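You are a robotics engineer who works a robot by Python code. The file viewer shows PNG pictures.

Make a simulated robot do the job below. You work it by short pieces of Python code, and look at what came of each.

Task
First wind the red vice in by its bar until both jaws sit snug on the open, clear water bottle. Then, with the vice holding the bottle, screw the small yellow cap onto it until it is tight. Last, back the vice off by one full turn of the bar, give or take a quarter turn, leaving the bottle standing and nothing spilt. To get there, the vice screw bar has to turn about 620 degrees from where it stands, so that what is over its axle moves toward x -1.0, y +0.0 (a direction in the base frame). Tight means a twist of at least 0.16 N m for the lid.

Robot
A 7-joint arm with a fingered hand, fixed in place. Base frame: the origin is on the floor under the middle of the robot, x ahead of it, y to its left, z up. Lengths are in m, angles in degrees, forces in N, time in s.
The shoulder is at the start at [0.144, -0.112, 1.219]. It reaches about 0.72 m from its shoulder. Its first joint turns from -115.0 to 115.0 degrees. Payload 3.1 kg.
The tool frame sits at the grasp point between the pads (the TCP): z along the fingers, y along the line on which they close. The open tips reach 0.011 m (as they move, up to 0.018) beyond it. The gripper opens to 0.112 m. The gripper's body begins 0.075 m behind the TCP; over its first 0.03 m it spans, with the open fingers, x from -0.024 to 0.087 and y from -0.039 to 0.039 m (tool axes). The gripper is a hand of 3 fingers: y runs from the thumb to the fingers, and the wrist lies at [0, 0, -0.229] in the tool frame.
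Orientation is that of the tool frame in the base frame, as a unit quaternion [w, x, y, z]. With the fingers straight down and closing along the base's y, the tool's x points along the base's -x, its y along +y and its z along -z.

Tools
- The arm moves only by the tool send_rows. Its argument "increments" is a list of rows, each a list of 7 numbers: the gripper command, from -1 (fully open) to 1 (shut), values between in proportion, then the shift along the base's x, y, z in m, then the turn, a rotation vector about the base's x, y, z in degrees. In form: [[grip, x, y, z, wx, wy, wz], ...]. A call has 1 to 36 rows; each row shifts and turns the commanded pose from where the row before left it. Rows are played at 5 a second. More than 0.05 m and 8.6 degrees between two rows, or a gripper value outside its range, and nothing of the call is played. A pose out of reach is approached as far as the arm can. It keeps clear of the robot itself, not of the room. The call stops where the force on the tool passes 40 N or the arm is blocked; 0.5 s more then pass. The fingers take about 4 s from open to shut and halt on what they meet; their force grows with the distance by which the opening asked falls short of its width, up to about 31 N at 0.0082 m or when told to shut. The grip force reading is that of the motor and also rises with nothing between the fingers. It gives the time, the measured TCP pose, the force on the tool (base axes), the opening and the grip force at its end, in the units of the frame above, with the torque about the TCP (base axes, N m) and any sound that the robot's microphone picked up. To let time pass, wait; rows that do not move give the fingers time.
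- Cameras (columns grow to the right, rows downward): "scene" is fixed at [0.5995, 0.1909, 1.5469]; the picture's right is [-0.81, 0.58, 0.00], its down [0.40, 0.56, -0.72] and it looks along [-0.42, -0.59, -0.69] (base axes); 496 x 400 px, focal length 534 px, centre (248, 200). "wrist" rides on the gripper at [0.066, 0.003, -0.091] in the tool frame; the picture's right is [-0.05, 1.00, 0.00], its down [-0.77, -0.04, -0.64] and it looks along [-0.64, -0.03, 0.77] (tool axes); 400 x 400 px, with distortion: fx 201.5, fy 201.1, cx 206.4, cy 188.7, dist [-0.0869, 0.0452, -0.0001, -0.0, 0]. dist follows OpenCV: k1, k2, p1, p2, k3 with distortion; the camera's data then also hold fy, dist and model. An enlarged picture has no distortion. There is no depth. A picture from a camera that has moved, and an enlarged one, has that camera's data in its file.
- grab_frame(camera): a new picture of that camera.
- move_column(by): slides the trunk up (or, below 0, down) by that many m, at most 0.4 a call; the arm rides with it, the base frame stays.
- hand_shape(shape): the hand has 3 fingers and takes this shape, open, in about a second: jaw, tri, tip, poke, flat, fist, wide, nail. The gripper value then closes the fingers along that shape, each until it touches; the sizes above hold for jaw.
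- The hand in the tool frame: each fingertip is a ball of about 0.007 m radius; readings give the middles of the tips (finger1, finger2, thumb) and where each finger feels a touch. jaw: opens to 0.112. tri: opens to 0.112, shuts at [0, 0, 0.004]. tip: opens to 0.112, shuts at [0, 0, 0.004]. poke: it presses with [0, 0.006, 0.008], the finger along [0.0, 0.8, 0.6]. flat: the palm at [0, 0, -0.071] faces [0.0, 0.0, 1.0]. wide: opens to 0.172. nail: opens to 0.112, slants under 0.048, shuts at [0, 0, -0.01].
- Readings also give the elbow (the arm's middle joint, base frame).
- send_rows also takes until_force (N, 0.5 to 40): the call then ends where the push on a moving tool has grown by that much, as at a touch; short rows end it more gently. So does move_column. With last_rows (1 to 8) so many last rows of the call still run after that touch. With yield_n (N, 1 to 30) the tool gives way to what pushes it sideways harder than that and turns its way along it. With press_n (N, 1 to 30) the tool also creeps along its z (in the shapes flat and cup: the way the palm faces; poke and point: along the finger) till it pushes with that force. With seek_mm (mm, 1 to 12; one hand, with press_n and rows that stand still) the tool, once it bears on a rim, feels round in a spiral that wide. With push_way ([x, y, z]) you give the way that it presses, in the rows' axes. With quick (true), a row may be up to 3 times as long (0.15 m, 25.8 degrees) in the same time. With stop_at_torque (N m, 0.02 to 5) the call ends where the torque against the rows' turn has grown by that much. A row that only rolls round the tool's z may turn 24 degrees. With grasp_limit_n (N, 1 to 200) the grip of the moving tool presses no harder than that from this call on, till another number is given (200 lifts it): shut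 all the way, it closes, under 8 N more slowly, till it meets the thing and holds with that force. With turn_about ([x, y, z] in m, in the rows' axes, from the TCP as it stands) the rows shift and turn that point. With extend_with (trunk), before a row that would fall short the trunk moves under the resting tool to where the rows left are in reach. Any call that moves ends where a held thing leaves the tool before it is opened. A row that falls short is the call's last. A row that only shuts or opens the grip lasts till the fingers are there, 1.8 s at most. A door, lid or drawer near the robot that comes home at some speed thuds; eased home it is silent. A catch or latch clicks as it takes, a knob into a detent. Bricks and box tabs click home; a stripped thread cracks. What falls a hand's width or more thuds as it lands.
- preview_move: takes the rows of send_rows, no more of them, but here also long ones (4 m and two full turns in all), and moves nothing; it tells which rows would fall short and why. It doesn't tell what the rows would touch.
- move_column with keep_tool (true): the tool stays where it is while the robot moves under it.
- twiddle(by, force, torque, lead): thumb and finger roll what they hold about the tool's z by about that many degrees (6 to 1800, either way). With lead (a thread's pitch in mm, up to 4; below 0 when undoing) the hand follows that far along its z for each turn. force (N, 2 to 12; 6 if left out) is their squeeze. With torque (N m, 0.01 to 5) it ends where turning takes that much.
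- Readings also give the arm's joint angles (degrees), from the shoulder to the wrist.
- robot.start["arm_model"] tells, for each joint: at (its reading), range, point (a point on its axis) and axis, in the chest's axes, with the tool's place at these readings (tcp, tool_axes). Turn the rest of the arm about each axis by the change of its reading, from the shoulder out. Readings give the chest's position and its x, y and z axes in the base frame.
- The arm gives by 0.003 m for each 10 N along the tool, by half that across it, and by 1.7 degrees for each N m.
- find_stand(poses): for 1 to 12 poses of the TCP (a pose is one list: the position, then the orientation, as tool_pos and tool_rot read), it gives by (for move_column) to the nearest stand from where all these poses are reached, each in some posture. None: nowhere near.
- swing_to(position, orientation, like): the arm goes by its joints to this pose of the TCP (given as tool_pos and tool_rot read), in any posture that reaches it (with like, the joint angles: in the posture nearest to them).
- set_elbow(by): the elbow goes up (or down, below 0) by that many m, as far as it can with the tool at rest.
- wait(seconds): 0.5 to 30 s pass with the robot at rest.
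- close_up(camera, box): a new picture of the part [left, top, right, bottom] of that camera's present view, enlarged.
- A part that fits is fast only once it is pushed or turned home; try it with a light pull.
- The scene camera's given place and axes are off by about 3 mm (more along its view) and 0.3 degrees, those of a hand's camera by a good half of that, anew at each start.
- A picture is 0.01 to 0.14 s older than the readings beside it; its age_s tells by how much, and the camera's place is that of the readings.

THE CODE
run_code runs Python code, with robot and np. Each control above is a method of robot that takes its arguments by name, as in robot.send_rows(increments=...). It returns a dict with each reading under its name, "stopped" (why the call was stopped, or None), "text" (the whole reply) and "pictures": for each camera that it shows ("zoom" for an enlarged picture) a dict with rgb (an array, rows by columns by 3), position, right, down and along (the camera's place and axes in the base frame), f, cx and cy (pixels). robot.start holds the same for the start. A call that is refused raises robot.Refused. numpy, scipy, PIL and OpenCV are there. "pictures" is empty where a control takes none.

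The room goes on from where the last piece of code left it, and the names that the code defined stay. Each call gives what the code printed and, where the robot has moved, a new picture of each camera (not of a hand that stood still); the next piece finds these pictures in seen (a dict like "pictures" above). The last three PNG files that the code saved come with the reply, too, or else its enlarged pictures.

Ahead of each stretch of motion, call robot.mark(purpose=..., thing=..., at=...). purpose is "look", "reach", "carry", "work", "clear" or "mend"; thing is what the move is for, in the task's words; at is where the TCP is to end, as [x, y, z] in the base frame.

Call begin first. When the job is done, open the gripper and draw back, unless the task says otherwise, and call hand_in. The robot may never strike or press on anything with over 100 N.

Request:
begin()

```text
The code runs in /workdir/runs/start0.
t: 0.0
tool_pos: [0.4115, -0.0913, 1.1727]
tool_rot: [-0.001, 0.0, 1.0, 0.001]
ft_force: [-0.9, -0.9, 0.1]
ft_torque: [0.01, -0.03, 0.03]
grip_width: 0.1119
finger_force: 0.1
shape: jaw
fingertips: [[0.0099, 0.0621, 0.0055], [-0.0098, 0.0614, 0.0053], [-0.0003, -0.0628, 0.004]]
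joint angles: [53.3, -57.5, 3.9, 112.4, 0.1, 63.6, -85.9]
elbow: [0.1897, -0.1099, 1.4702]
trunk travel left (down, up): [-0.816, 0.174]
chest position: [0.0001, -0.0011, 1.2392]
chest axes: [[1.0, 0.0, -0.0008], [0.0, 1.0, 0.0001], [0.0008, -0.0001, 1.0]]
at 0 s; pictures: scene, wrist
```

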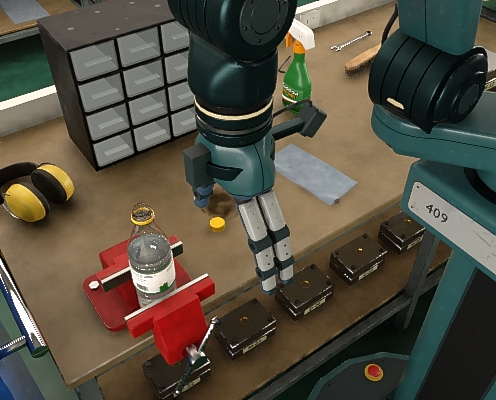

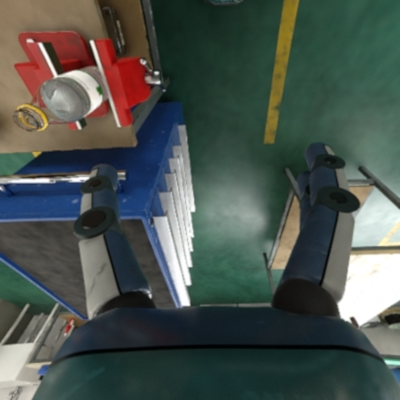

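```python
print(robot.start.keys())
for k,v in robot.start.items():
    if k!='pictures': print(k,v)
for c,p in robot.start['pictures'].items():
    print(c,{k:v for k,v in p.items() if k!='rgb'})
r=robot.close_up(camera='scene',box=[60,190,270,400])
r=robot.close_up(camera='scene',box=[150,300,250,400])
r=robot.close_up(camera='wrist',box=[0,0,180,180])
```

```text
dict_keys(['stopped', 'text', 't', 'tool_pos', 'tool_rot', 'ft_force', 'ft_torque', 'grip_width', 'finger_force', 'shape', 'fingertips', 'joint angles', 'elbow', 'trunk travel left (down, up)', 'chest position', 'chest axes', 'pictures', 'arm_model'])
stopped None
text t: 0.0
tool_pos: [0.4115, -0.0913, 1.1727]
tool_rot: [-0.001, 0.0, 1.0, 0.001]
ft_force: [-0.9, -0.9, 0.1]
ft_torque: [0.01, -0.03, 0.03]
grip_width: 0.1119
finger_force: 0.1
shape: jaw
fingertips: [[0.0099, 0.0621, 0.0055], [-0.0098, 0.0614, 0.0053], [-0.0003, -0.0628, 0.004]]
joint angles: [53.3, -57.5, 3.9, 112.4, 0.1, 63.6, -85.9]
elbow: [0.1897, -0.1099, 1.4702]
trunk travel left (down, up): [-0.816, 0.174]
chest position: [0.0001, -0.0011, 1.2392]
chest axes: [[1.0, 0.0, -0.0008], [0.0, 1.0, 0.0001], [0.0008, -0.0001, 1.0]]
t 0.0
tool_pos [0.4115, -0.0913, 1.1727]
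tool_rot [-0.001, 0.0, 1.0, 0.001]
ft_force [-0.9, -0.9, 0.1]
ft_torque [0.01, -0.03, 0.03]
grip_width 0.1119
finger_force 0.1
shape jaw
fingertips [[0.0099, 0.0621, 0.0055], [-0.0098, 0.0614, 0.0053], [-0.0003, -0.0628, 0.004]]
joint angles [53.3, -57.5, 3.9, 112.4, 0.1, 63.6, -85.9]
elbow [0.1897, -0.1099, 1.4702]
trunk travel left (down, up) [-0.816, 0.174]
chest position [0.0001, -0.0011, 1.2392]
chest axes [[1.0, 0.0, -0.0008], [0.0, 1.0, 0.0001], [0.0008, -0.0001, 1.0]]
arm_model {'at': [53.29, -57.55, 3.9, 112.44, 0.09, 63.6, -85.88], 'range': [[-112.0, 112.0], [-135.0, 135.0], [-18.0, 155.0], [2.0, 147.0], [-164.0, 164.0], [-115.0, 115.0], [-172.0, 172.0]], 'point': [[0.0591, 0.0001, -0.0998], [0.1427, -0.1122, -0.0198], [0.1427, -0.1121, 0.0002], [0.1917, -0.1085, 0.2329], [0.2715, -0.1025, 0.2307], [0.4096, -0.0923, 0.1623], [0.4097, -0.0922, 0.0923]], 'axis': [[0.0008, -0.0001, -1.0], [0.0008, -0.0001, -1.0], [-0.0742, 0.9972, -0.0001], [-0.0742, 0.9972, -0.0001], [0.894, 0.0665, -0.4431], [-0.0735, 0.9973, 0.0013], [0.0017, 0.0014, -1.0]], 'slides': [False, False, False, False, False, False, False], 'tcp': [0.41, -0.0919, -0.0665], 'tool_axes': [[-1.0, -0.0017, -0.0017], [-0.0017, 1.0, 0.0014], [0.0017, 0.0014, -1.0]]}
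scene {'position': array([0.5995, 0.1909, 1.5469]), 'right': array([-0.8132,  0.582 ,  0.    ]), 'down': array([ 0.4012,  0.5606, -0.7244]), 'along': array([-0.4216, -0.5891, -0.6894]), 'f': 533.9, 'cx': 248.0, 'cy': 200.0, 'age_s': 0.048}
wrist {'position': array([ 0.3452, -0.0899,  1.2633]), 'right': array([0.0453, 0.999 , 0.0016]), 'down': array([ 0.7707, -0.0359,  0.6363]), 'along': array([ 0.6357, -0.0276, -0.7715]), 'f': 201.5, 'cx': 206.4, 'cy': 188.7, 'fy': 201.1, 'dist': array([-0.0869,  0.0452, -0.0001, -0.    ,  0.    ]), 'model': 'radial', 'age_s': 0.036}
at 0 s; pictures: 002_zoom.png, 003_zoom.png, 004_zoom.png
```

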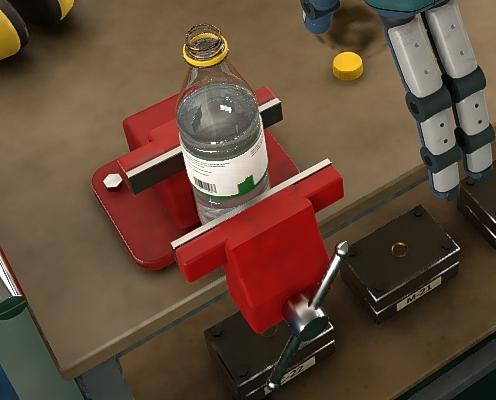

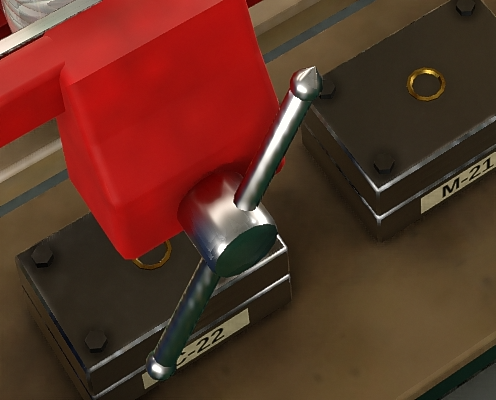

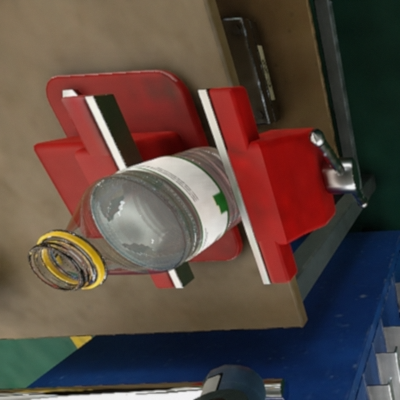

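```python
from PIL import Image, ImageDraw
import cv2
from scipy.spatial.transform import Rotation as Rot
def zoom(cam,box):
    r=robot.close_up(camera=cam,box=box)
    return r['pictures']['zoom']
def save(p,name,s=2,pts=None,grid=True):
    im=Image.fromarray(p['rgb'].astype(np.uint8)); im=im.resize((im.width*s,im.height*s),Image.LANCZOS)
    d=ImageDraw.Draw(im)
    if grid:
        for x in range(0,p['rgb'].shape[1],50):
            d.line([(x*s,0),(x*s,8)],fill=(255,255,0)); d.text((x*s+2,8),str(x),fill=(255,255,0))
        for y in range(0,p['rgb'].shape[0],50):
            d.line([(0,y*s),(8,y*s)],fill=(255,255,0)); d.text((10,y*s),str(y),fill=(255,255,0))
    if pts is not None:
        for u,v in pts:
            d.ellipse([u*s-2,v*s-2,u*s+2,v*s+2],outline=(0,255,255))
    im.save(name)
def ray(p,u,v):
    x=(u-p['cx'])/p['f']; y=(v-p['cy'])/p.get('fy',p['f'])
    if 'dist' in p and p['dist'] is not None:
        K=np.array([[p['f'],0,p['cx']],[0,p['fy'],p['cy']],[0,0,1]])
        x,y=cv2.undistortPoints(np.array([[[u,v]]],float),K,np.array(p['dist'])).ravel()
    d=np.array(p['along'])+x*np.array(p['right'])+y*np.array(p['down'])
    return np.array(p['position']),d/np.linalg.norm(d)
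def proj(p,X):
    X=np.atleast_2d(X)-np.array(p['position'])
    z=X@p['along']; x=X@p['right']/z; y=X@p['down']/z
    if 'dist' in p and p['dist'] is not None:
        k1,k2=p['dist'][:2]; r2=x*x+y*y; s=1+k1*r2+k2*r2*r2; x=x*s;y=y*s
    return np.c_[p['cx']+p['f']*x,p['cy']+p.get('fy',p['f'])*y]
def tri(*rays):
    A=np.zeros((3,3));b=np.zeros(3)
    for o,d in rays:
        M=np.eye(3)-np.outer(d,d);A+=M;b+=M@o
    X=np.linalg.solve(A,b)
    return X,[float(np.linalg.norm(np.cross(X-o,d))) for o,d in rays]
def hitz(r,z): o,d=r; return o+d*(z-o[2])/d[2]
s_bar=zoom('scene',[155,310,245,400]); w_bar=zoom('wrist',[120,40,187,107])
print({k:v for k,v in s_bar.items() if k!='rgb'},s_bar['rgb'].shape)
print({k:v for k,v in w_bar.items() if k!='rgb'},w_bar['rgb'].shape)
save(s_bar,'a.png');save(w_bar,'b.png')
```

```text
{'position': array([0.5995, 0.1909, 1.5469]), 'right': array([-0.8132,  0.582 ,  0.    ]), 'down': array([ 0.4012,  0.5606, -0.7244]), 'along': array([-0.4216, -0.5891, -0.6894]), 'f': 2372.7, 'cx': 461.3, 'cy': -488.9, 'age_s': 0.048} (400, 496, 3)
{'position': array([ 0.3452, -0.0899,  1.2633]), 'right': array([0.0453, 0.999 , 0.0016]), 'down': array([ 0.7707, -0.0359,  0.6363]), 'along': array([ 0.6357, -0.0276, -0.7715]), 'f': 1114.9, 'cx': 503.4, 'cy': 859.2, 'age_s': 0.036} (400, 400, 3)
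at 0 s; pictures: a.png, b.png
```

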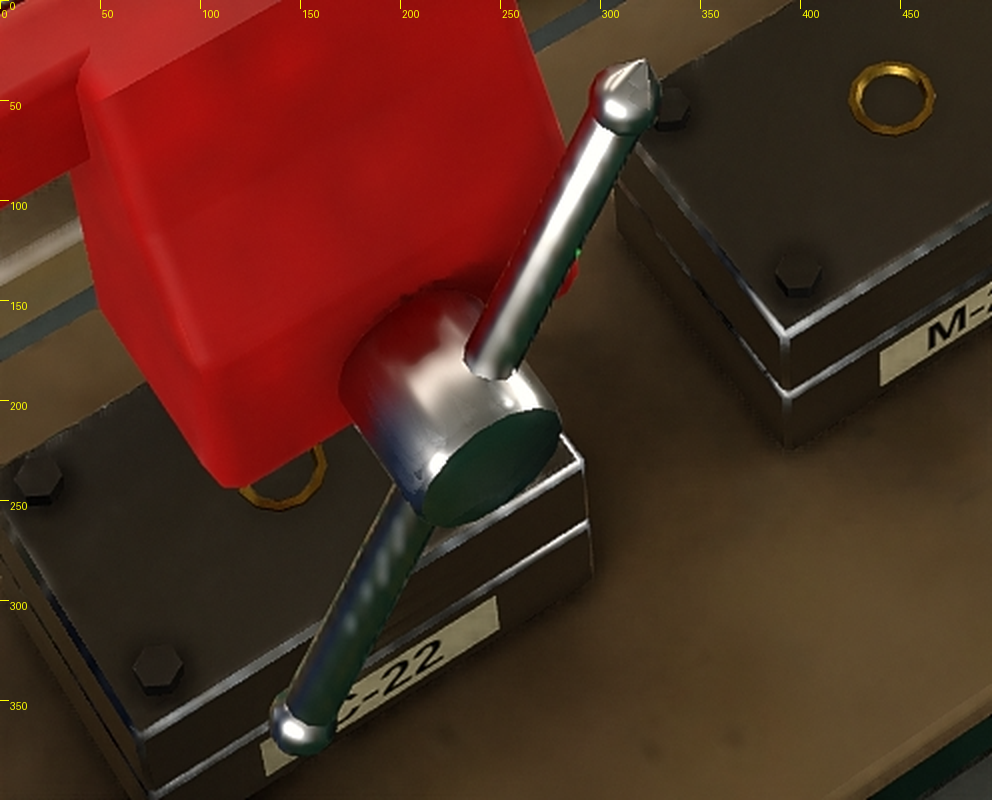

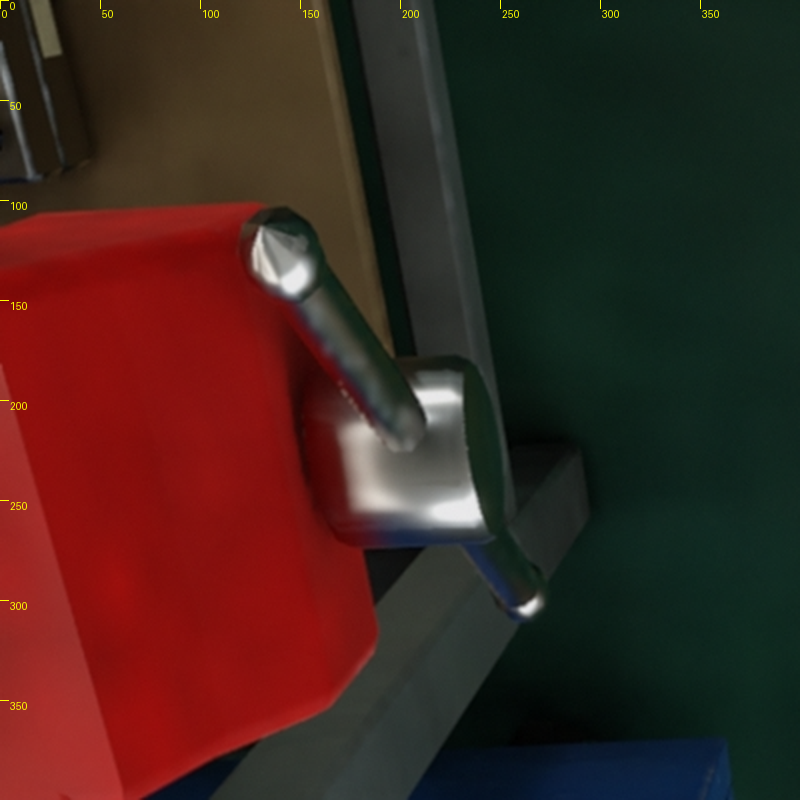

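```python
np.set_printoptions(precision=4,suppress=True)
A=tri(ray(s_bar,312.5,50),ray(w_bar,140,127)); B=tri(ray(s_bar,151,361),ray(w_bar,260.5,295.5)); H=tri(ray(s_bar,246,233.5),ray(w_bar,244,225))
print(A,B,H,(A[0]+B[0])/2,np.linalg.norm(A[0]-B[0]))
s_neck=zoom('scene',[105,190,185,256]); w_neck=zoom('wrist',[0,85,67,152]); s_cap=zoom('scene',[178,192,260,258])
save(s_neck,'a.png');save(w_neck,'b.png');save(s_cap,'c.png')
```

```text
(array([ 0.3822, -0.1956,  0.8837]), [0.0005738207204006021, 0.0005738207204005324]) (array([ 0.4557, -0.1964,  0.754 ]), [0.0008571029864833319, 0.0008571029864834368]) (array([ 0.4188, -0.1844,  0.8204]), [0.0010494764030807024, 0.0010494764030807135]) [ 0.4189 -0.196   0.8188] 0.14910610671095098
at 0 s; pictures: a.png, b.png, c.png
```

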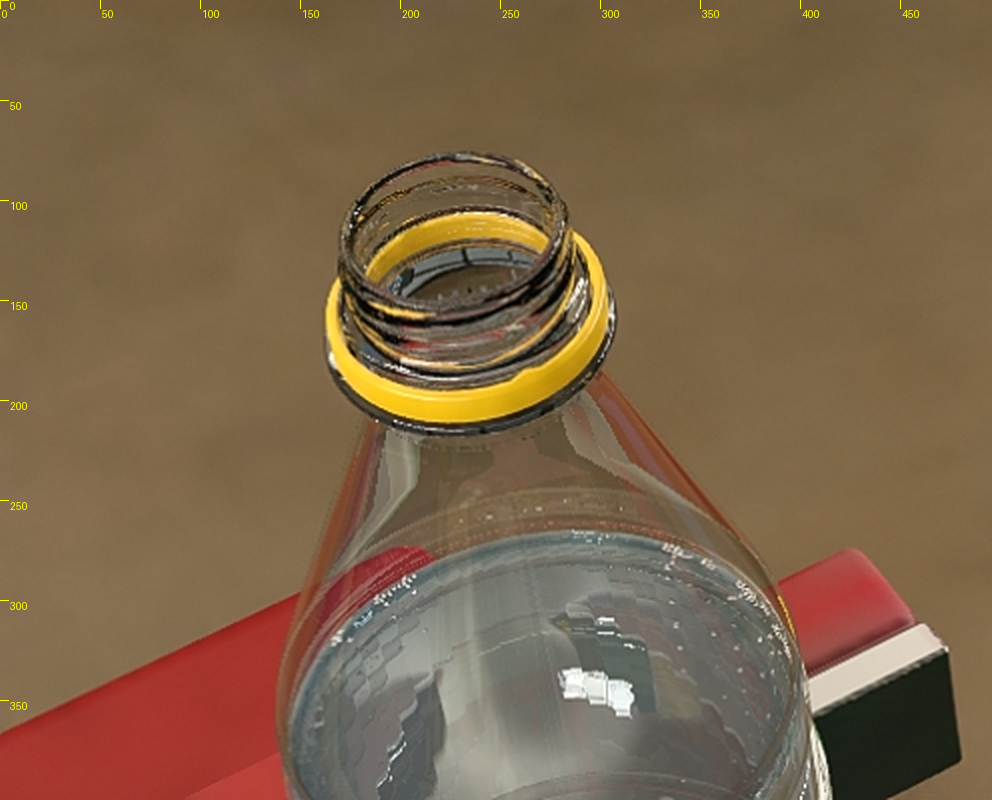

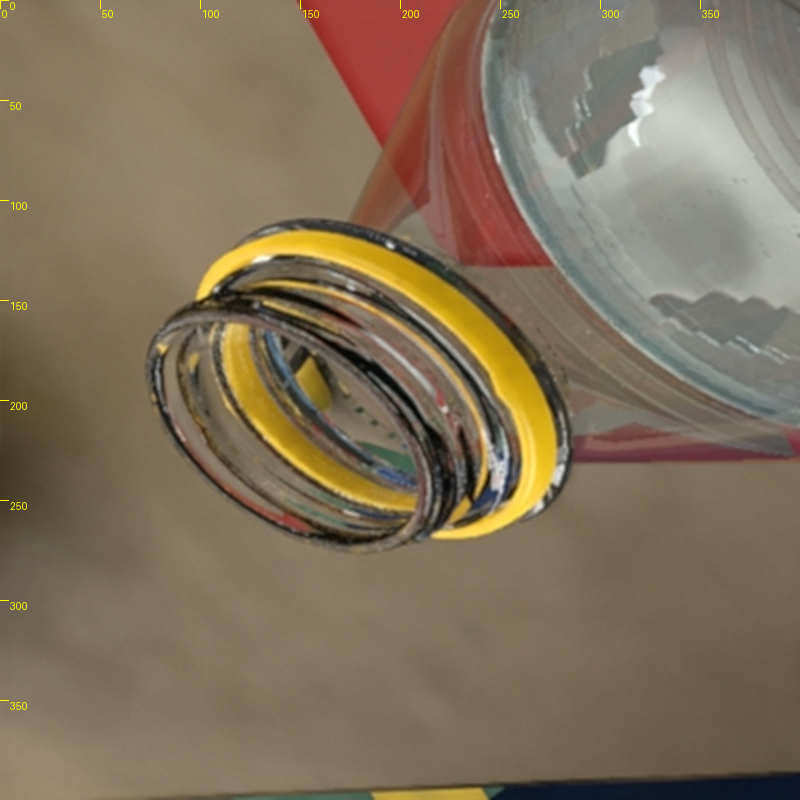

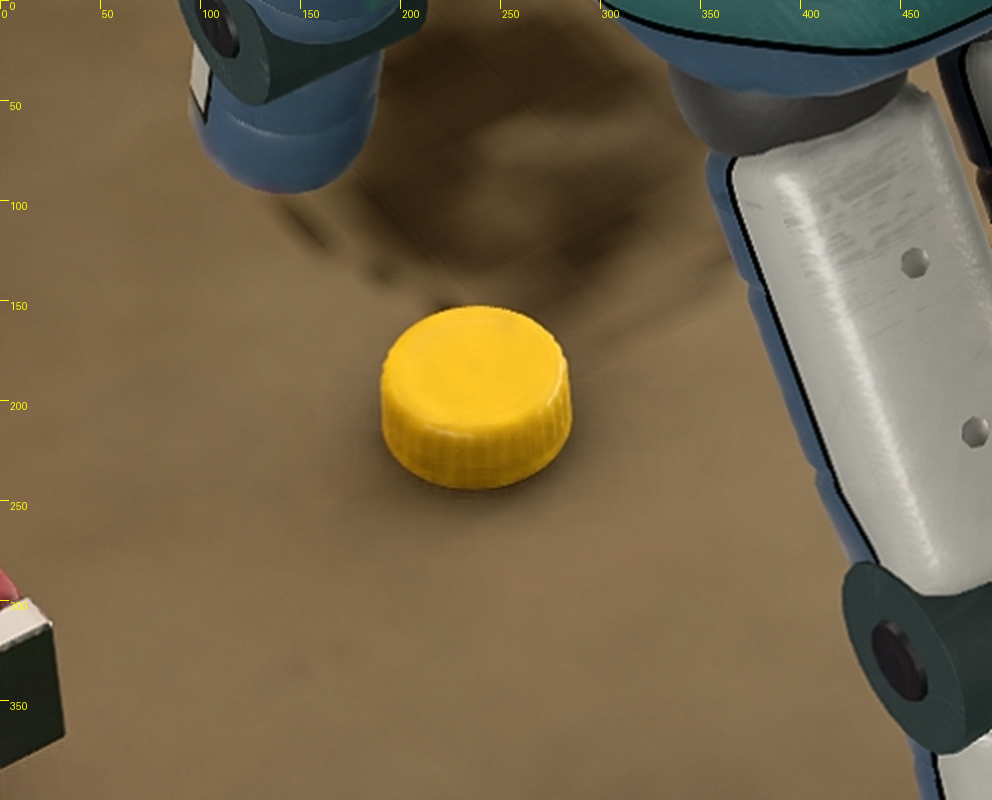

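```python
N=tri(ray(s_neck,227,116.5),ray(w_neck,147,215)); print(N)
s_v=zoom('scene',[70,225,225,350]); w_v=zoom('wrist',[5,15,170,160]); s_e=zoom('scene',[40,300,164,400])
save(s_v,'a.png');save(w_v,'b.png');save(s_e,'c.png')
```

```text
(array([ 0.4181, -0.3063,  1.0411]), [0.0028510175972195485, 0.0028510175972198265])
at 0 s; pictures: a.png, b.png, c.png
```

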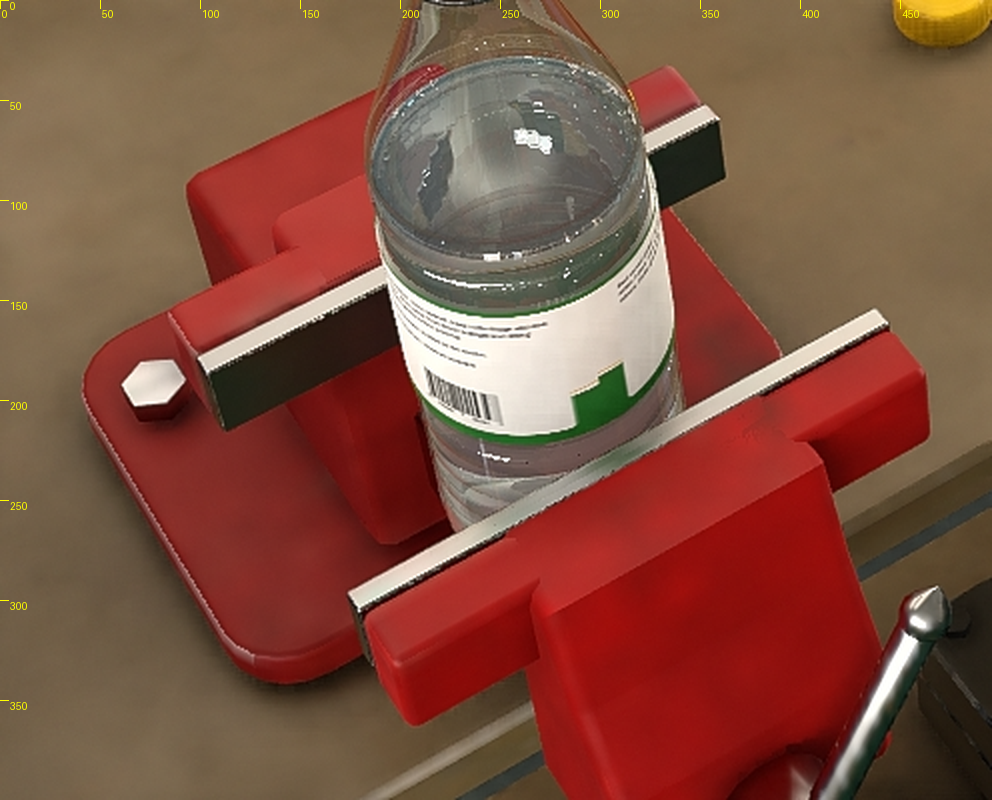

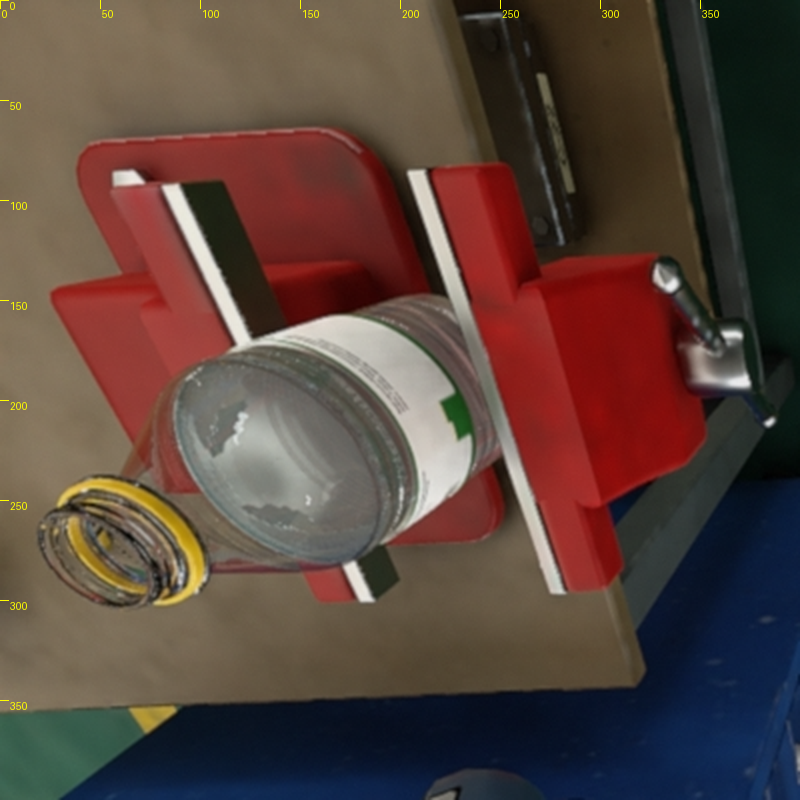

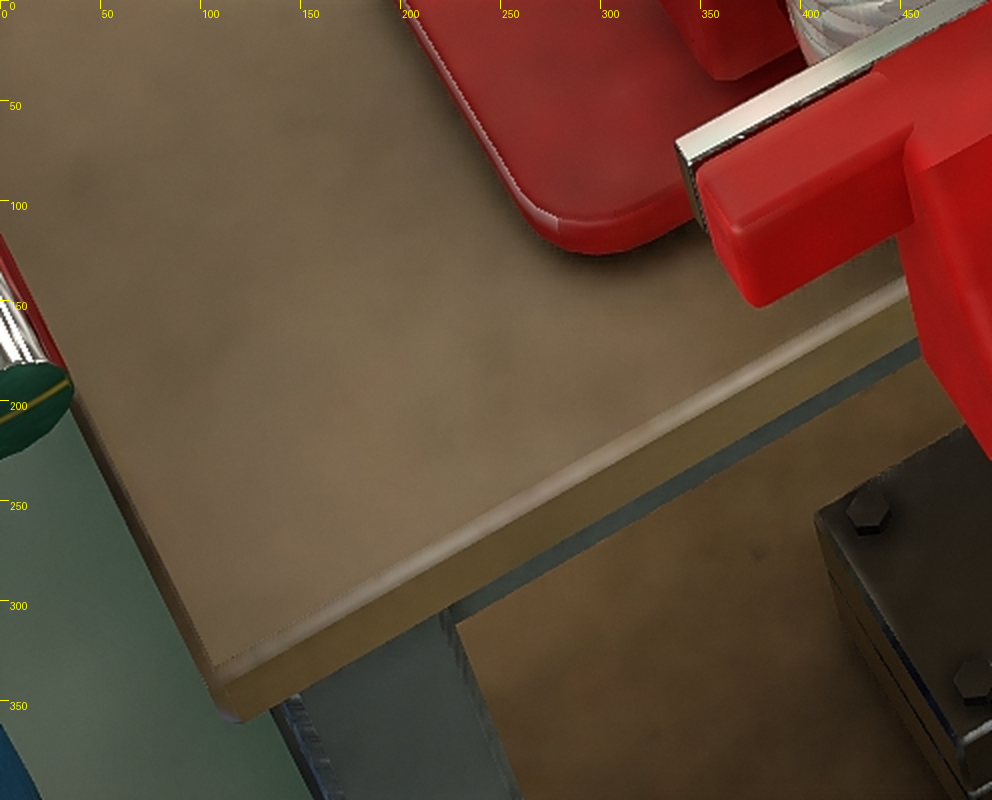

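```python
for n,a,b in [('fix+x',(103.5,186),(187.5,300.5)),('fix-x',(360,60),(90,91)),('mov+x',(174,296.5),(275.5,297)),('mov-x',(438.5,155),(203.5,85.5))]:
    print(n,tri(ray(s_v,*a),ray(w_v,*b)))
print(tri(ray(s_e,107,333),ray(w_v,316,342)))
for z in [0.77,0.78,0.79,0.80]:
    c=hitz(ray(s_cap,237.5,183),z); d=(c-s_cap['position'])@s_cap['along']
    print(c,95*d/s_cap['f'])
S0=robot.start['pictures']['scene'];W0=robot.start['pictures']['wrist']
save(S0,'a.png');save(W0,'b.png')
```

```text
fix+x (array([ 0.4877, -0.3423,  0.8951]), [0.0027534848694821027, 0.0027534848694822987])
fix-x (array([ 0.3499, -0.3374,  0.9004]), [0.0018742308661026494, 0.0018742308661025232])
mov+x (array([ 0.4879, -0.268 ,  0.895 ]), [0.001731436423750787, 0.0017314364237509298])
mov-x (array([ 0.3502, -0.2643,  0.9005]), [0.0007804576663916924, 0.0007804576663915255])
(array([ 0.5923, -0.2994,  0.7691]), [0.0022091143479552027, 0.002209114347955073])
[ 0.2128 -0.4562  0.77  ] 0.031767682400639596
[ 0.2178 -0.4479  0.78  ] 0.031358779293410355
[ 0.2228 -0.4396  0.79  ] 0.030949876186181117
[ 0.2278 -0.4312  0.8   ] 0.030540973078951875
at 0 s; pictures: a.png, b.png
```

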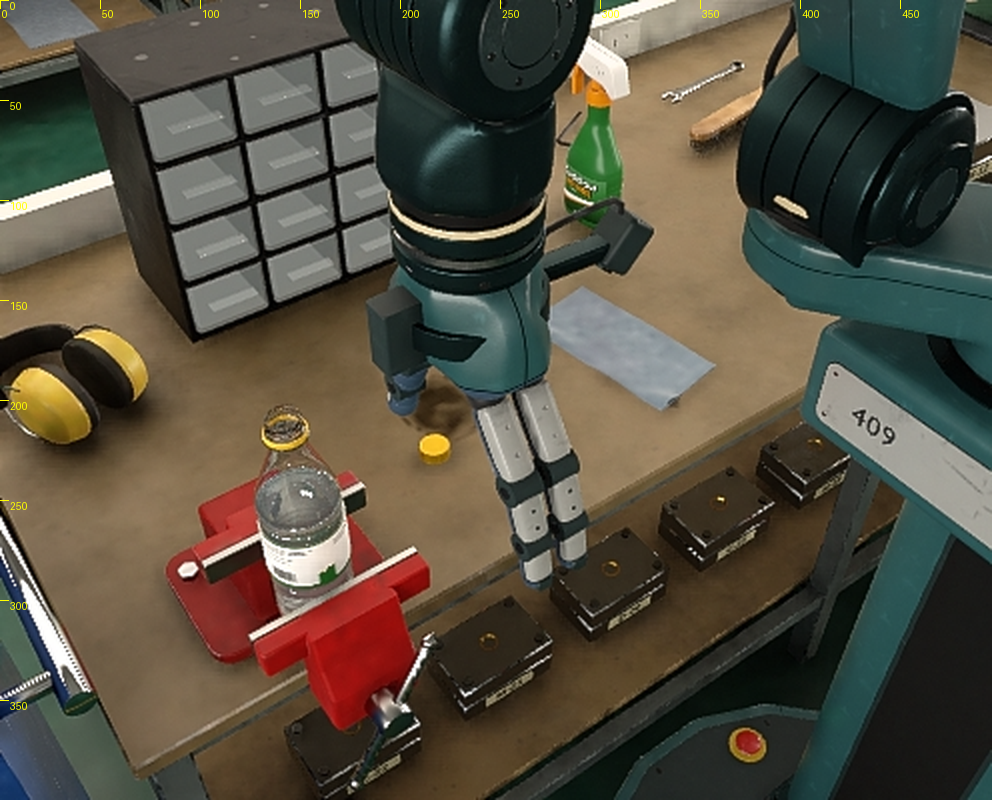

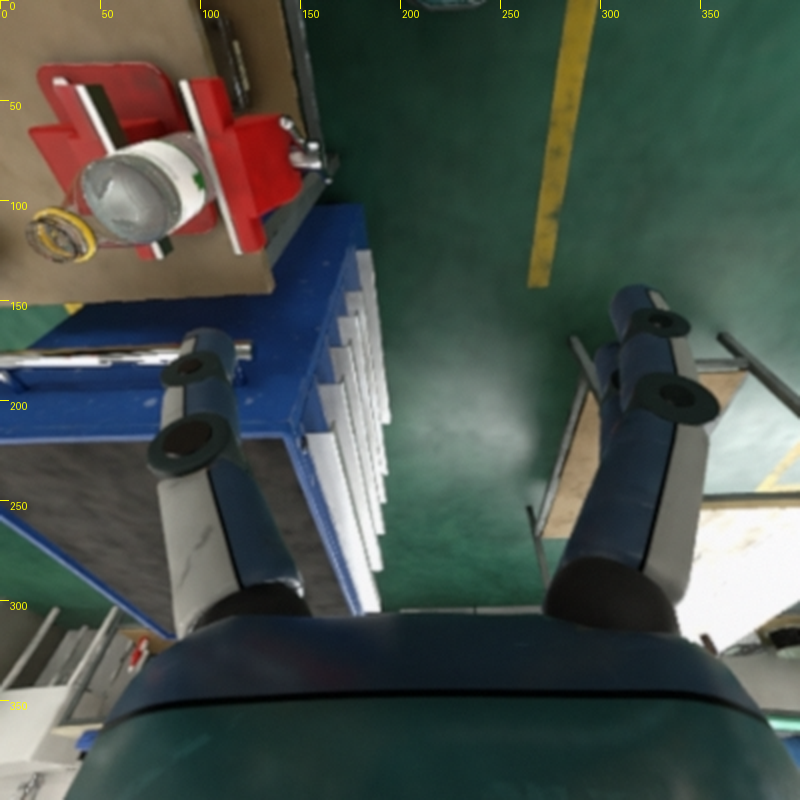

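```python
from scipy.optimize import least_squares
def q2R(q): return Rot.from_quat([q[1],q[2],q[3],q[0]])
def R2q(R): x,y,z,w=R.as_quat(); return [float(w),float(x),float(y),float(z)]
def corr(p,e):
    # e: 3 shift (camera axes), 3 rot (camera axes, rad)
    M=np.c_[p['right'],p['down'],p['along']]
    M2=M@Rot.from_rotvec(e[3:6]).as_matrix()
    q=dict(p); q['position']=np.array(p['position'])+M@e[:3]; q['right'],q['down'],q['along']=M2.T
    return q
obs={'A':((s_bar,312.5,50),(w_bar,140,127)),'B':((s_bar,151,361),(w_bar,260.5,295.5)),'H':((s_bar,246,233.5),(w_bar,244,225)),
'N':((s_neck,227,116.5),(w_neck,147,215)),
'f+':((s_v,103.5,186),(w_v,187.5,300.5)),'f-':((s_v,360,60),(w_v,90,91)),'m+':((s_v,174,296.5),(w_v,275.5,297)),'m-':((s_v,438.5,155),(w_v,203.5,85.5))}
def model(v):
    x0,yb,z0,psi,L,th,yh,zj,yf,ym,w,nx,ny,nz=v
    R=Rot.from_euler('z',psi).as_matrix(); o=np.array([x0,yb,0])
    P={'A':(-L*np.sin(th),0,z0+L*np.cos(th)),'B':(L*np.sin(th),0,z0-L*np.cos(th)),'H':(0,yh,z0),'f+':(w,yf,zj),'f-':(-w,yf,zj),'m+':(w,ym,zj),'m-':(-w,ym,zj),'N':(nx,ny,nz)}
    return {k:o+R@np.array(p) for k,p in P.items()}
sig=np.r_[[.002,.002,.004],[np.radians(.25)]*3,[.0012,.0012,.002],[np.radians(.15)]*3]
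def res(v):
    P=model(v[12:]); r=list(v[:12]/sig)
    for k,(s,w) in obs.items():
        for (p,u,vv),e in((s,v[:6]),(w,v[6:12])):
            r+=list((proj(corr(p,e),P[k])[0]-[u,vv])/1.0)
    return r
v0=np.r_[np.zeros(12),.419,-.196,.819,0,.0745,.5,.012,.898,-.144,-.07,.069,0,-.11,1.04]
sol=least_squares(res,v0,x_scale=1e-3); print(sol.x[:12]/sig); print(sol.x[12:]); print(np.array(sol.fun[12:]).round(1))
print(np.sqrt(np.diag(np.linalg.inv(sol.jac.T@sol.jac)))[12:])
es,ew=sol.x[:6],sol.x[6:12]
print(model(sol.x[12:]))
def T(s,a,w,b): return tri(ray(corr(s,es),*a),ray(corr(w,ew),*b))
print('bench',T(s_e,(107,333),w_v,(316,342)))
print('front top',T(s_bar,(101,184),w_bar,(165,353)),'front bot',T(s_bar,(113,243),w_bar,(188,320)),'top',T(s_v,(271,305),w_v,(297,252)))
for z in [.77]:
    print(hitz(ray(corr(s_e,es),107,333),z),hitz(ray(corr(s_e,es),452,137),z),hitz(ray(corr(S0,es),400,193),z))
Rv=Rot.from_matrix(np.c_[[-1,0,0],[0,0,-1],[0,-1,0]]); print(R2q(Rv))
Rd=Rot.from_matrix(np.c_[[-1,0,0],[0,1,0],[0,0,-1]])
poses=[[.419-.058*np.sin(a),-.203,.819+.058*np.cos(a)]+R2q(Rv) for a in np.radians(np.arange(0,360,45))]
print(robot.find_stand(poses=poses)['text'])
print(robot.find_stand(poses=poses+[[.22,-.44,.78]+R2q(Rd),[.419,-.31,1.07]+R2q(Rd)])['text'])
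```

```text
[ 0.0056  1.0545  0.26   -0.7859 -0.4555 -0.6349 -0.3195  0.1688 -0.8754
  0.181  -0.6663  0.0987]
[ 0.4195 -0.1998  0.8053 -0.0031  0.0755  0.5213  0.0114  0.8837 -0.149
 -0.073   0.0708 -0.0001 -0.1123  1.0334]
[ 0.2 -0.9  0.9  0.1 -0.3 -0.7  0.2 -0.2  0.1  1.5 -1.2  0.1  0.2  0.4
 -0.3  0.2  0.5  0.6 -0.2 -0.2 -0.2 -0.8  0.   0.4 -0.4  0.1  0.2 -0.5
 -0.3 -0.5  0.6 -0.5]
[0.0018 0.002  0.0051 0.0031 0.0009 0.0043 0.0003 0.0046 0.0017 0.0011
 0.0007 0.0004 0.0015 0.003 ]
{'A': array([ 0.3819, -0.1997,  0.8708]), 'B': array([ 0.4571, -0.1999,  0.7399]), 'H': array([ 0.4196, -0.1884,  0.8053]), 'f+': array([ 0.4899, -0.349 ,  0.8837]), 'f-': array([ 0.3482, -0.3486,  0.8837]), 'm+': array([ 0.4901, -0.273 ,  0.8837]), 'm-': array([ 0.3485, -0.2726,  0.8837]), 'N': array([ 0.4191, -0.3121,  1.0334])}
bench (array([ 0.5962, -0.3041,  0.757 ]), [6.317220514080908e-05, 6.317220514069922e-05])
front top (array([ 0.4554, -0.2199,  0.83  ]), [8.241414147889987e-05, 8.241414147887695e-05]) front bot (array([ 0.4546, -0.2207,  0.7884]), [0.000630719417292522, 0.0006307194172925499]) top (array([ 0.4557, -0.245 ,  0.8814]), [5.0807520166051884e-05, 5.080752016603404e-05])
[ 0.5963 -0.2959  0.77  ] [ 0.4466 -0.2958  0.77  ] [-0.1449 -0.2977  0.77  ]
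[0.0, 0.0, 0.7071067811865475, -0.7071067811865475]
by: -0.3
by: -0.2
at 0 s; pictures: scene, wrist
```

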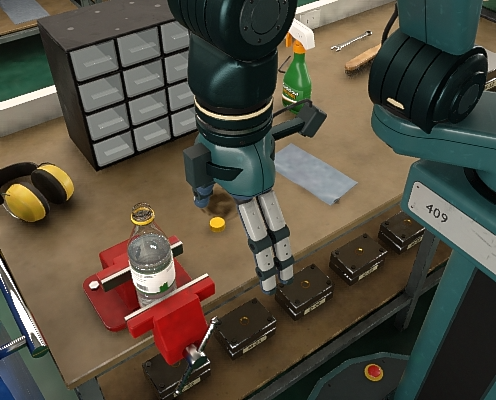

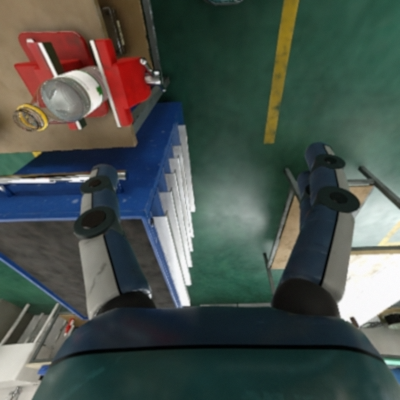

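```python
AM=robot.start['arm_model']
q_at=np.array(AM['at']); rng=np.array(AM['range'])
def fk(q,cz):
    R=np.eye(3);t=np.zeros(3);pts=[]
    for i in range(7):
        a=np.array(AM['axis'][i]);a=a/np.linalg.norm(a);p=np.array(AM['point'][i])
        pts.append(R@p+t)
        Ri=Rot.from_rotvec(a*np.radians(q[i]-q_at[i])).as_matrix()
        t=R@(p-Ri@p)+t;R=R@Ri
    off=np.array([0,0,cz])
    return R@np.array(AM['tcp'])+t+off,R@np.array(AM['tool_axes']).T,np.array(pts)+off
def ik(P,Rt,cz,q0,w=1e-3):
    mid=rng.mean(1);half=(rng[:,1]-rng[:,0])/2
    def f(q):
        p,R,_=fk(q,cz)
        return np.r_[(p-P)*10,Rot.from_matrix(R@Rt.as_matrix().T).as_rotvec(),w*((q-mid)/half)**3,w*(q-q0)/200]
    s=least_squares(f,np.clip(q0,rng[:,0]+.1,rng[:,1]-.1),bounds=(rng[:,0],rng[:,1]))
    return s.x,np.linalg.norm(s.fun[:6])
for by in [-.2,-.3,-.4]:
    print('by',by)
    q=np.array([0,-20,40,60,80,80,0.])
    for a in np.radians([0,90,180,270]):
        q,e=ik(np.array([.4195-.058*np.sin(a),-.207,.805+.058*np.cos(a)]),Rv,1.239+by,q); print(q.round(0),round(e,4))
    q,e=ik(np.array([.21,-.455,.768]),Rd,1.239+by,q_at); print('cap',q.round(0),round(e,4))
    q,e=ik(np.array([.419,-.316,1.07]),Rd,1.239+by,q_at); print('neck',q.round(0),round(e,4))
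p0=np.array(robot.start['tool_pos'])
print(robot.preview_move(increments=[[1,*(np.array([.425,-.14,.865])-p0),-90,0,0]])['text'])
```

```text
by -0.2
[ 29. -50.  69. 114. -69.  89.   3.] 0.0
[ 29. -55.  84. 114. -65.  82.  16.] 0.0
[ 21. -39.  97.  88. -72.  88.   5.] 0.0
[ 16. -28.  85.  91. -78.  91.  -5.] 0.0
cap [  83.  -15.   48.  101.   -0.   31. -157.] 0.0
neck [  56.  -21.   23.   61.   -0.   96. -125.] 0.0
by -0.3
[ 37. -60.  46. 123. -67.  94. -11.] 0.0
[ 46. -76.  59. 125. -59.  88.   3.] 0.0
[ 32. -53.  73. 109. -68.  89.   2.] 0.0
[ 22. -36.  62. 108. -76.  93. -10.] 0.0
cap [  82.  -15.   31.  100.   -0.   48. -157.] 0.0
neck [  41.    0.   25.   31.   -0.  115. -131.] 0.1606
by -0.4
[ 39. -62.  24. 124. -70. 102. -29.] 0.0
[ 54. -86.  35. 128. -60.  99. -14.] 0.0
[ 41. -65.  50. 119. -66.  94. -10.] 0.0
[ 26. -41.  40. 115. -76.  97. -24.] 0.0
cap [  82.  -15.   22.   89.   -0.   69. -157.] 0.0
neck [  41.    0.   20.   18.   -0.  115. -131.] 0.5419
every row is in reach
fingertips at the last pose, as now bent (base frame): [[0.414, -0.146, 0.803], [0.434, -0.146, 0.803], [0.425, -0.145, 0.928]]
at 0 s; pictures: scene, wrist
```

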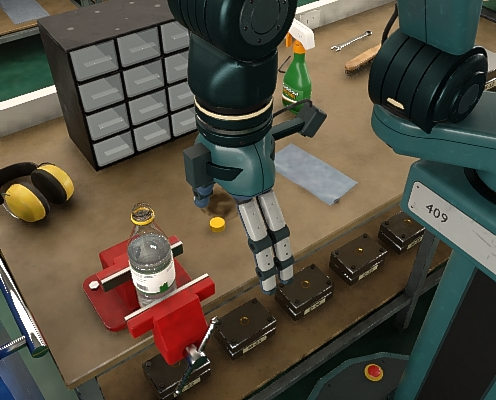

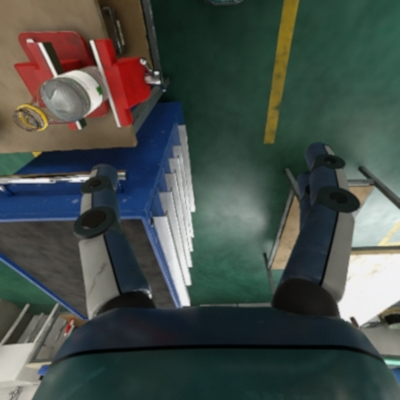

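```python
last=robot.start
shots=[]
def show(r):
    global last; last=r
    print({k:r.get(k) for k in ['t','stopped','tool_pos','tool_rot','ft_force','ft_torque','grip_width','finger_force','joint angles']})
    ex=[l for l in r['text'].split('\n') if l.split(':')[0] not in ('t','tool_pos','tool_rot','ft_force','ft_torque','grip_width','finger_force','joint angles','chest axes','chest position','shape','elbow','trunk travel left (down, up)')]
    print(ex); return r
def cur(): return np.array(last['tool_pos']),q2R(last['tool_rot'])
def path_rows(Ps,Rs,gs):
    rows=[]
    for i in range(1,len(Ps)):
        g=gs[i] if hasattr(gs,'__len__') else gs
        rows.append([float(g),*map(float,Ps[i]-Ps[i-1]),*map(float,np.degrees((Rs[i]*Rs[i-1].inv()).as_rotvec()))])
    return rows
def ease(n):
    s=np.linspace(0,1,n+1); return 0.35*s+0.65*(3*s**2-2*s**3)
def line_rows(P,R,g,n,P0=None,R0=None):
    p,r=cur()
    if P0 is not None:p=P0
    if R0 is not None:r=R0
    s=ease(n); w=(R*r.inv()).as_rotvec()
    return path_rows([p+(np.array(P)-p)*k for k in s],[Rot.from_rotvec(w*k)*r for k in s],g)
robot.mark(purpose='reach',thing='vice screw bar',at=[.430,-.150,.863])
show(robot.move_column(by=-0.16))
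shots.append((dict(last),robot.grab_frame(camera='wrist')['pictures']['wrist']))
rows=line_rows([.430,-.150,.863],Rv,1,18)
print(robot.preview_move(increments=rows)['text'])
show(robot.send_rows(increments=rows))
```

```text
{'t': 2.5, 'stopped': None, 'tool_pos': [0.4122, -0.092, 1.0125], 'tool_rot': [-0.001, 0.0, 1.0, 0.001], 'ft_force': [-0.6, -0.1, -0.7], 'ft_torque': [-0.02, 0.01, -0.03], 'grip_width': 0.1119, 'finger_force': 0.1, 'joint angles': [53.0, -57.2, 3.7, 112.4, 0.1, 63.9, -86.0]}
['fingertips: [[0.0099, 0.0621, 0.0055], [-0.0098, 0.0614, 0.0053], [-0.0003, -0.0628, 0.004]]']
every row is in reach
fingertips at the last pose, as now bent (base frame): [[0.418, -0.155, 0.8], [0.438, -0.155, 0.8], [0.429, -0.154, 0.925]]
{'t': 6.6, 'stopped': None, 'tool_pos': [0.4274, -0.149, 0.8636], 'tool_rot': [0.001, 0.001, -0.707, 0.707], 'ft_force': [0.7, 0.3, 0.5], 'ft_torque': [-0.03, -0.03, -0.05], 'grip_width': 0.0057, 'finger_force': 0.0, 'joint angles': [24.7, -54.5, 79.1, 99.5, -60.3, 90.7, -1.4]}
['fingertips: [[0.01, 0.0057, 0.0041], [-0.0097, 0.0059, 0.0048], [0.0004, -0.0132, 0.0033]]', "joints allow a turn about the tool's z of: [220.0, -180.0]"]
at 7 s; pictures: scene, wrist
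```

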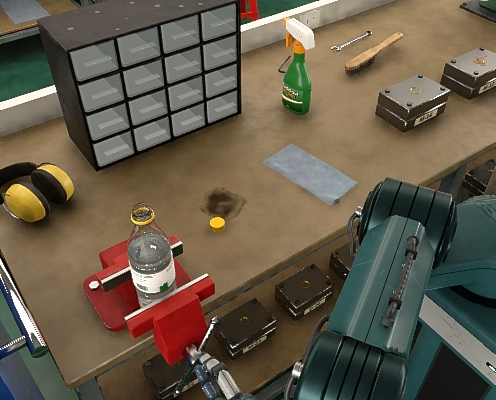

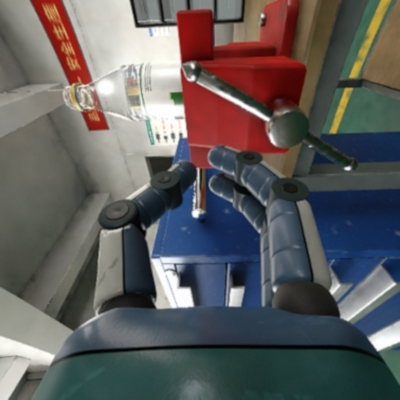

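```python
W1=seen['wrist'];S1=seen['scene']
r=robot.grab_frame(camera='wrist'); print(r['text'])
w1_bar=zoom('wrist',[170,20,370,220]); w1_neck=zoom('wrist',[45,40,205,200]); s1_h=zoom('scene',[150,300,274,400])
P=model(sol.x[12:])
save(w1_bar,'a.png',pts=proj(corr(w1_bar,ew),np.array(list(P.values()))));save(w1_neck,'b.png',pts=proj(corr(w1_neck,ew),np.array(list(P.values()))))
p,R=cur(); tips=p+R.apply(np.array(last['fingertips']))
save(s1_h,'c.png',pts=proj(corr(s1_h,es),tips))
```

```text
taken
at 7 s; pictures: a.png, b.png, c.png
```

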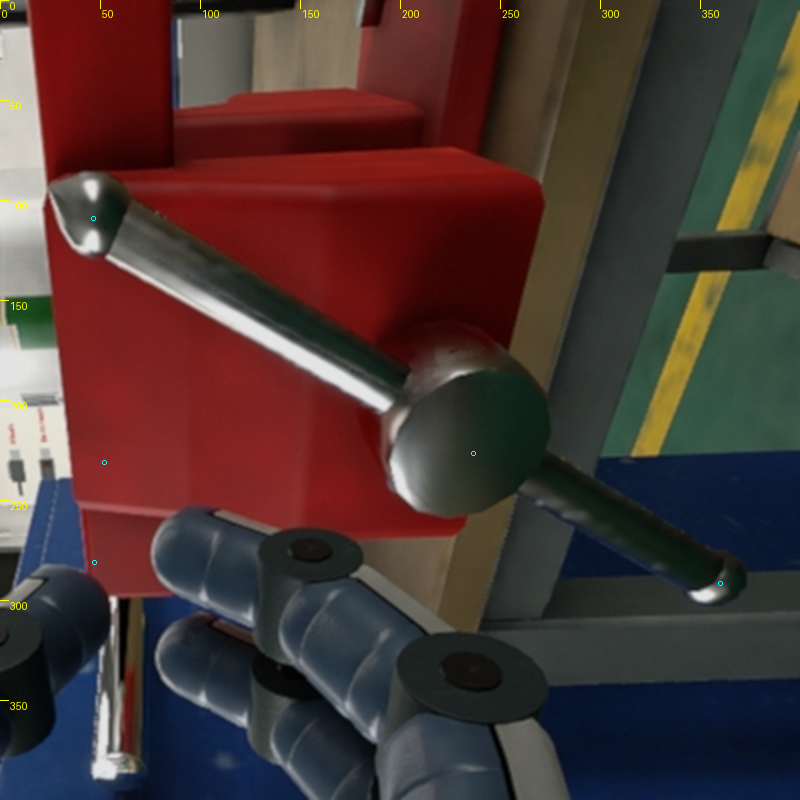

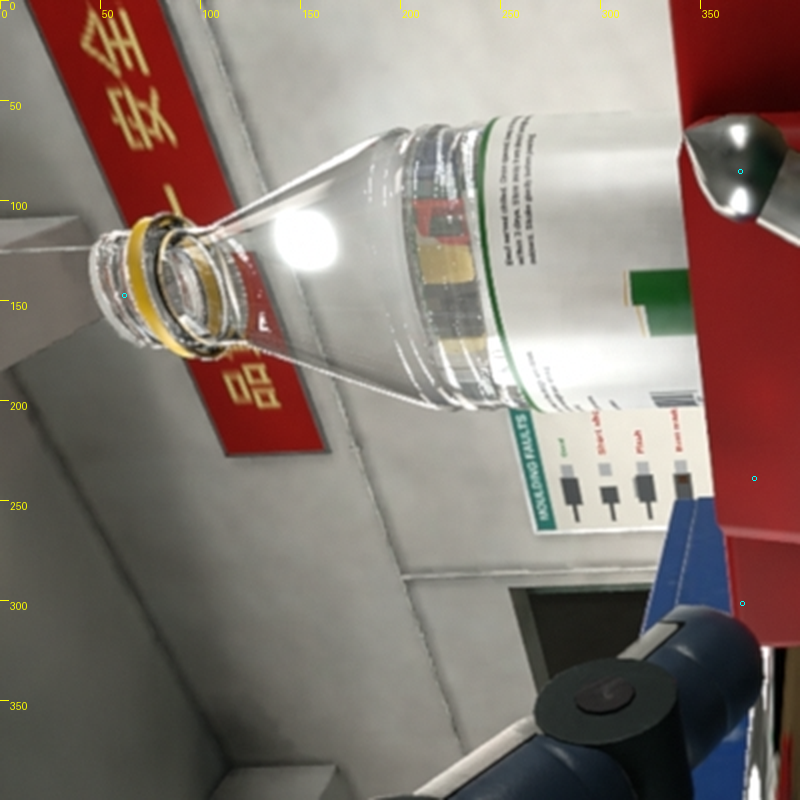

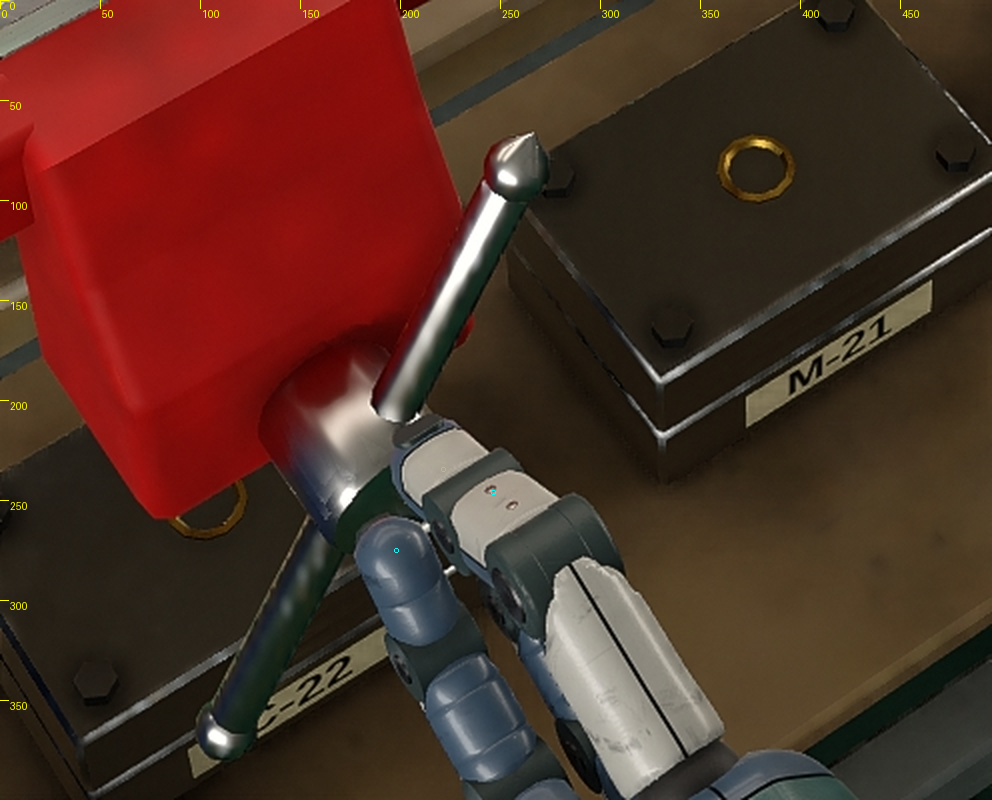

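```python
obs2={'A':(w1_bar,45.5,106.5),'B':(w1_bar,358.5,288.5),'H':(w1_bar,234.5,221)}
def res2(v):
    r=res(v); P=model(v[12:])
    for k,(p,u,vv) in obs2.items(): r+=list((proj(corr(p,v[6:12]),P[k])[0]-[u,vv])/1.5)
    return r
sol=least_squares(res2,sol.x,x_scale=1e-3); print(sol.x[:12]/sig); print(sol.x[12:]); print(np.array(sol.fun[12:]).round(1))
print(np.sqrt(np.diag(np.linalg.inv(sol.jac.T@sol.jac)))[12:])
es,ew=sol.x[:6],sol.x[6:12]
print(model(sol.x[12:]))
print('bench',T(s_e,(107,333),w_v,(316,342)))
print('front top',T(s_bar,(101,184),w_bar,(165,353)),'front bot',T(s_bar,(113,243),w_bar,(188,320)),'top',T(s_v,(271,305),w_v,(297,252)))
p,R=cur()
def intool(pic,u,v,x):
    o,d=ray(corr(pic,ew),u,v); o=R.inv().apply(o-p); d=R.inv().apply(d); return o+d*(x-o[0])/d[0]
print('f dist',intool(w1_bar,156,275,.019),'f mid',intool(w1_bar,236,336,.02),'tip',intool(w1_bar,100,277,.01),'tip2',intool(w1_bar,100,329,-.01))
print('t dist',intool(W1,163,178,.009),'t mid',intool(W1,118,211,.01))
```

```text
[-0.0224  0.8016  0.3699 -0.484  -0.3122 -0.6878 -0.7379  0.4718 -1.2803
  0.849  -1.1517  0.2721]
[ 0.4183 -0.2005  0.8064 -0.003   0.0754  0.52    0.0113  0.8847 -0.149
 -0.073   0.0708  0.0002 -0.1121  1.0344]
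[ 0.1 -0.8  0.7  0.  -0.1 -0.6  0.4 -0.2 -0.   1.3 -1.4  0.   0.2  0.4
 -0.3  0.2  0.5  0.6 -0.2 -0.1 -0.2 -0.7  0.   0.4 -0.4 -0.   0.3 -0.5
 -0.3 -0.4  0.5 -0.7  0.  -0.3 -0.1 -0.3  0.1  1.1]
[0.0014 0.0008 0.001  0.003  0.0005 0.003  0.0003 0.0014 0.0011 0.0008
 0.0004 0.0003 0.0012 0.0012]
{'A': array([ 0.3808, -0.2004,  0.8718]), 'B': array([ 0.4557, -0.2007,  0.741 ]), 'H': array([ 0.4183, -0.1893,  0.8064]), 'f+': array([ 0.4886, -0.3498,  0.8847]), 'f-': array([ 0.347 , -0.3494,  0.8847]), 'm+': array([ 0.4889, -0.2738,  0.8847]), 'm-': array([ 0.3472, -0.2734,  0.8847]), 'N': array([ 0.4181, -0.3126,  1.0344])}
bench (array([ 0.5948, -0.3051,  0.7577]), [8.128504527013632e-05, 8.128504527008256e-05])
front top (array([ 0.4541, -0.2207,  0.831 ]), [7.011469186981201e-05, 7.011469186994052e-05]) front bot (array([ 0.4532, -0.2216,  0.7894]), [0.0006260441038541759, 0.0006260441038542712]) top (array([ 0.4545, -0.2457,  0.8824]), [6.604631841960467e-05, 6.604631841963515e-05])
f dist [ 0.019   0.0199 -0.0111] f mid [ 0.02    0.0307 -0.0364] tip [0.01   0.0071 0.0042] tip2 [-0.01    0.0071  0.0053]
t dist [ 0.009  -0.0225 -0.012 ] t mid [ 0.01   -0.0373 -0.0356]
at 7 s; pictures: none, as the robot has not moved
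```

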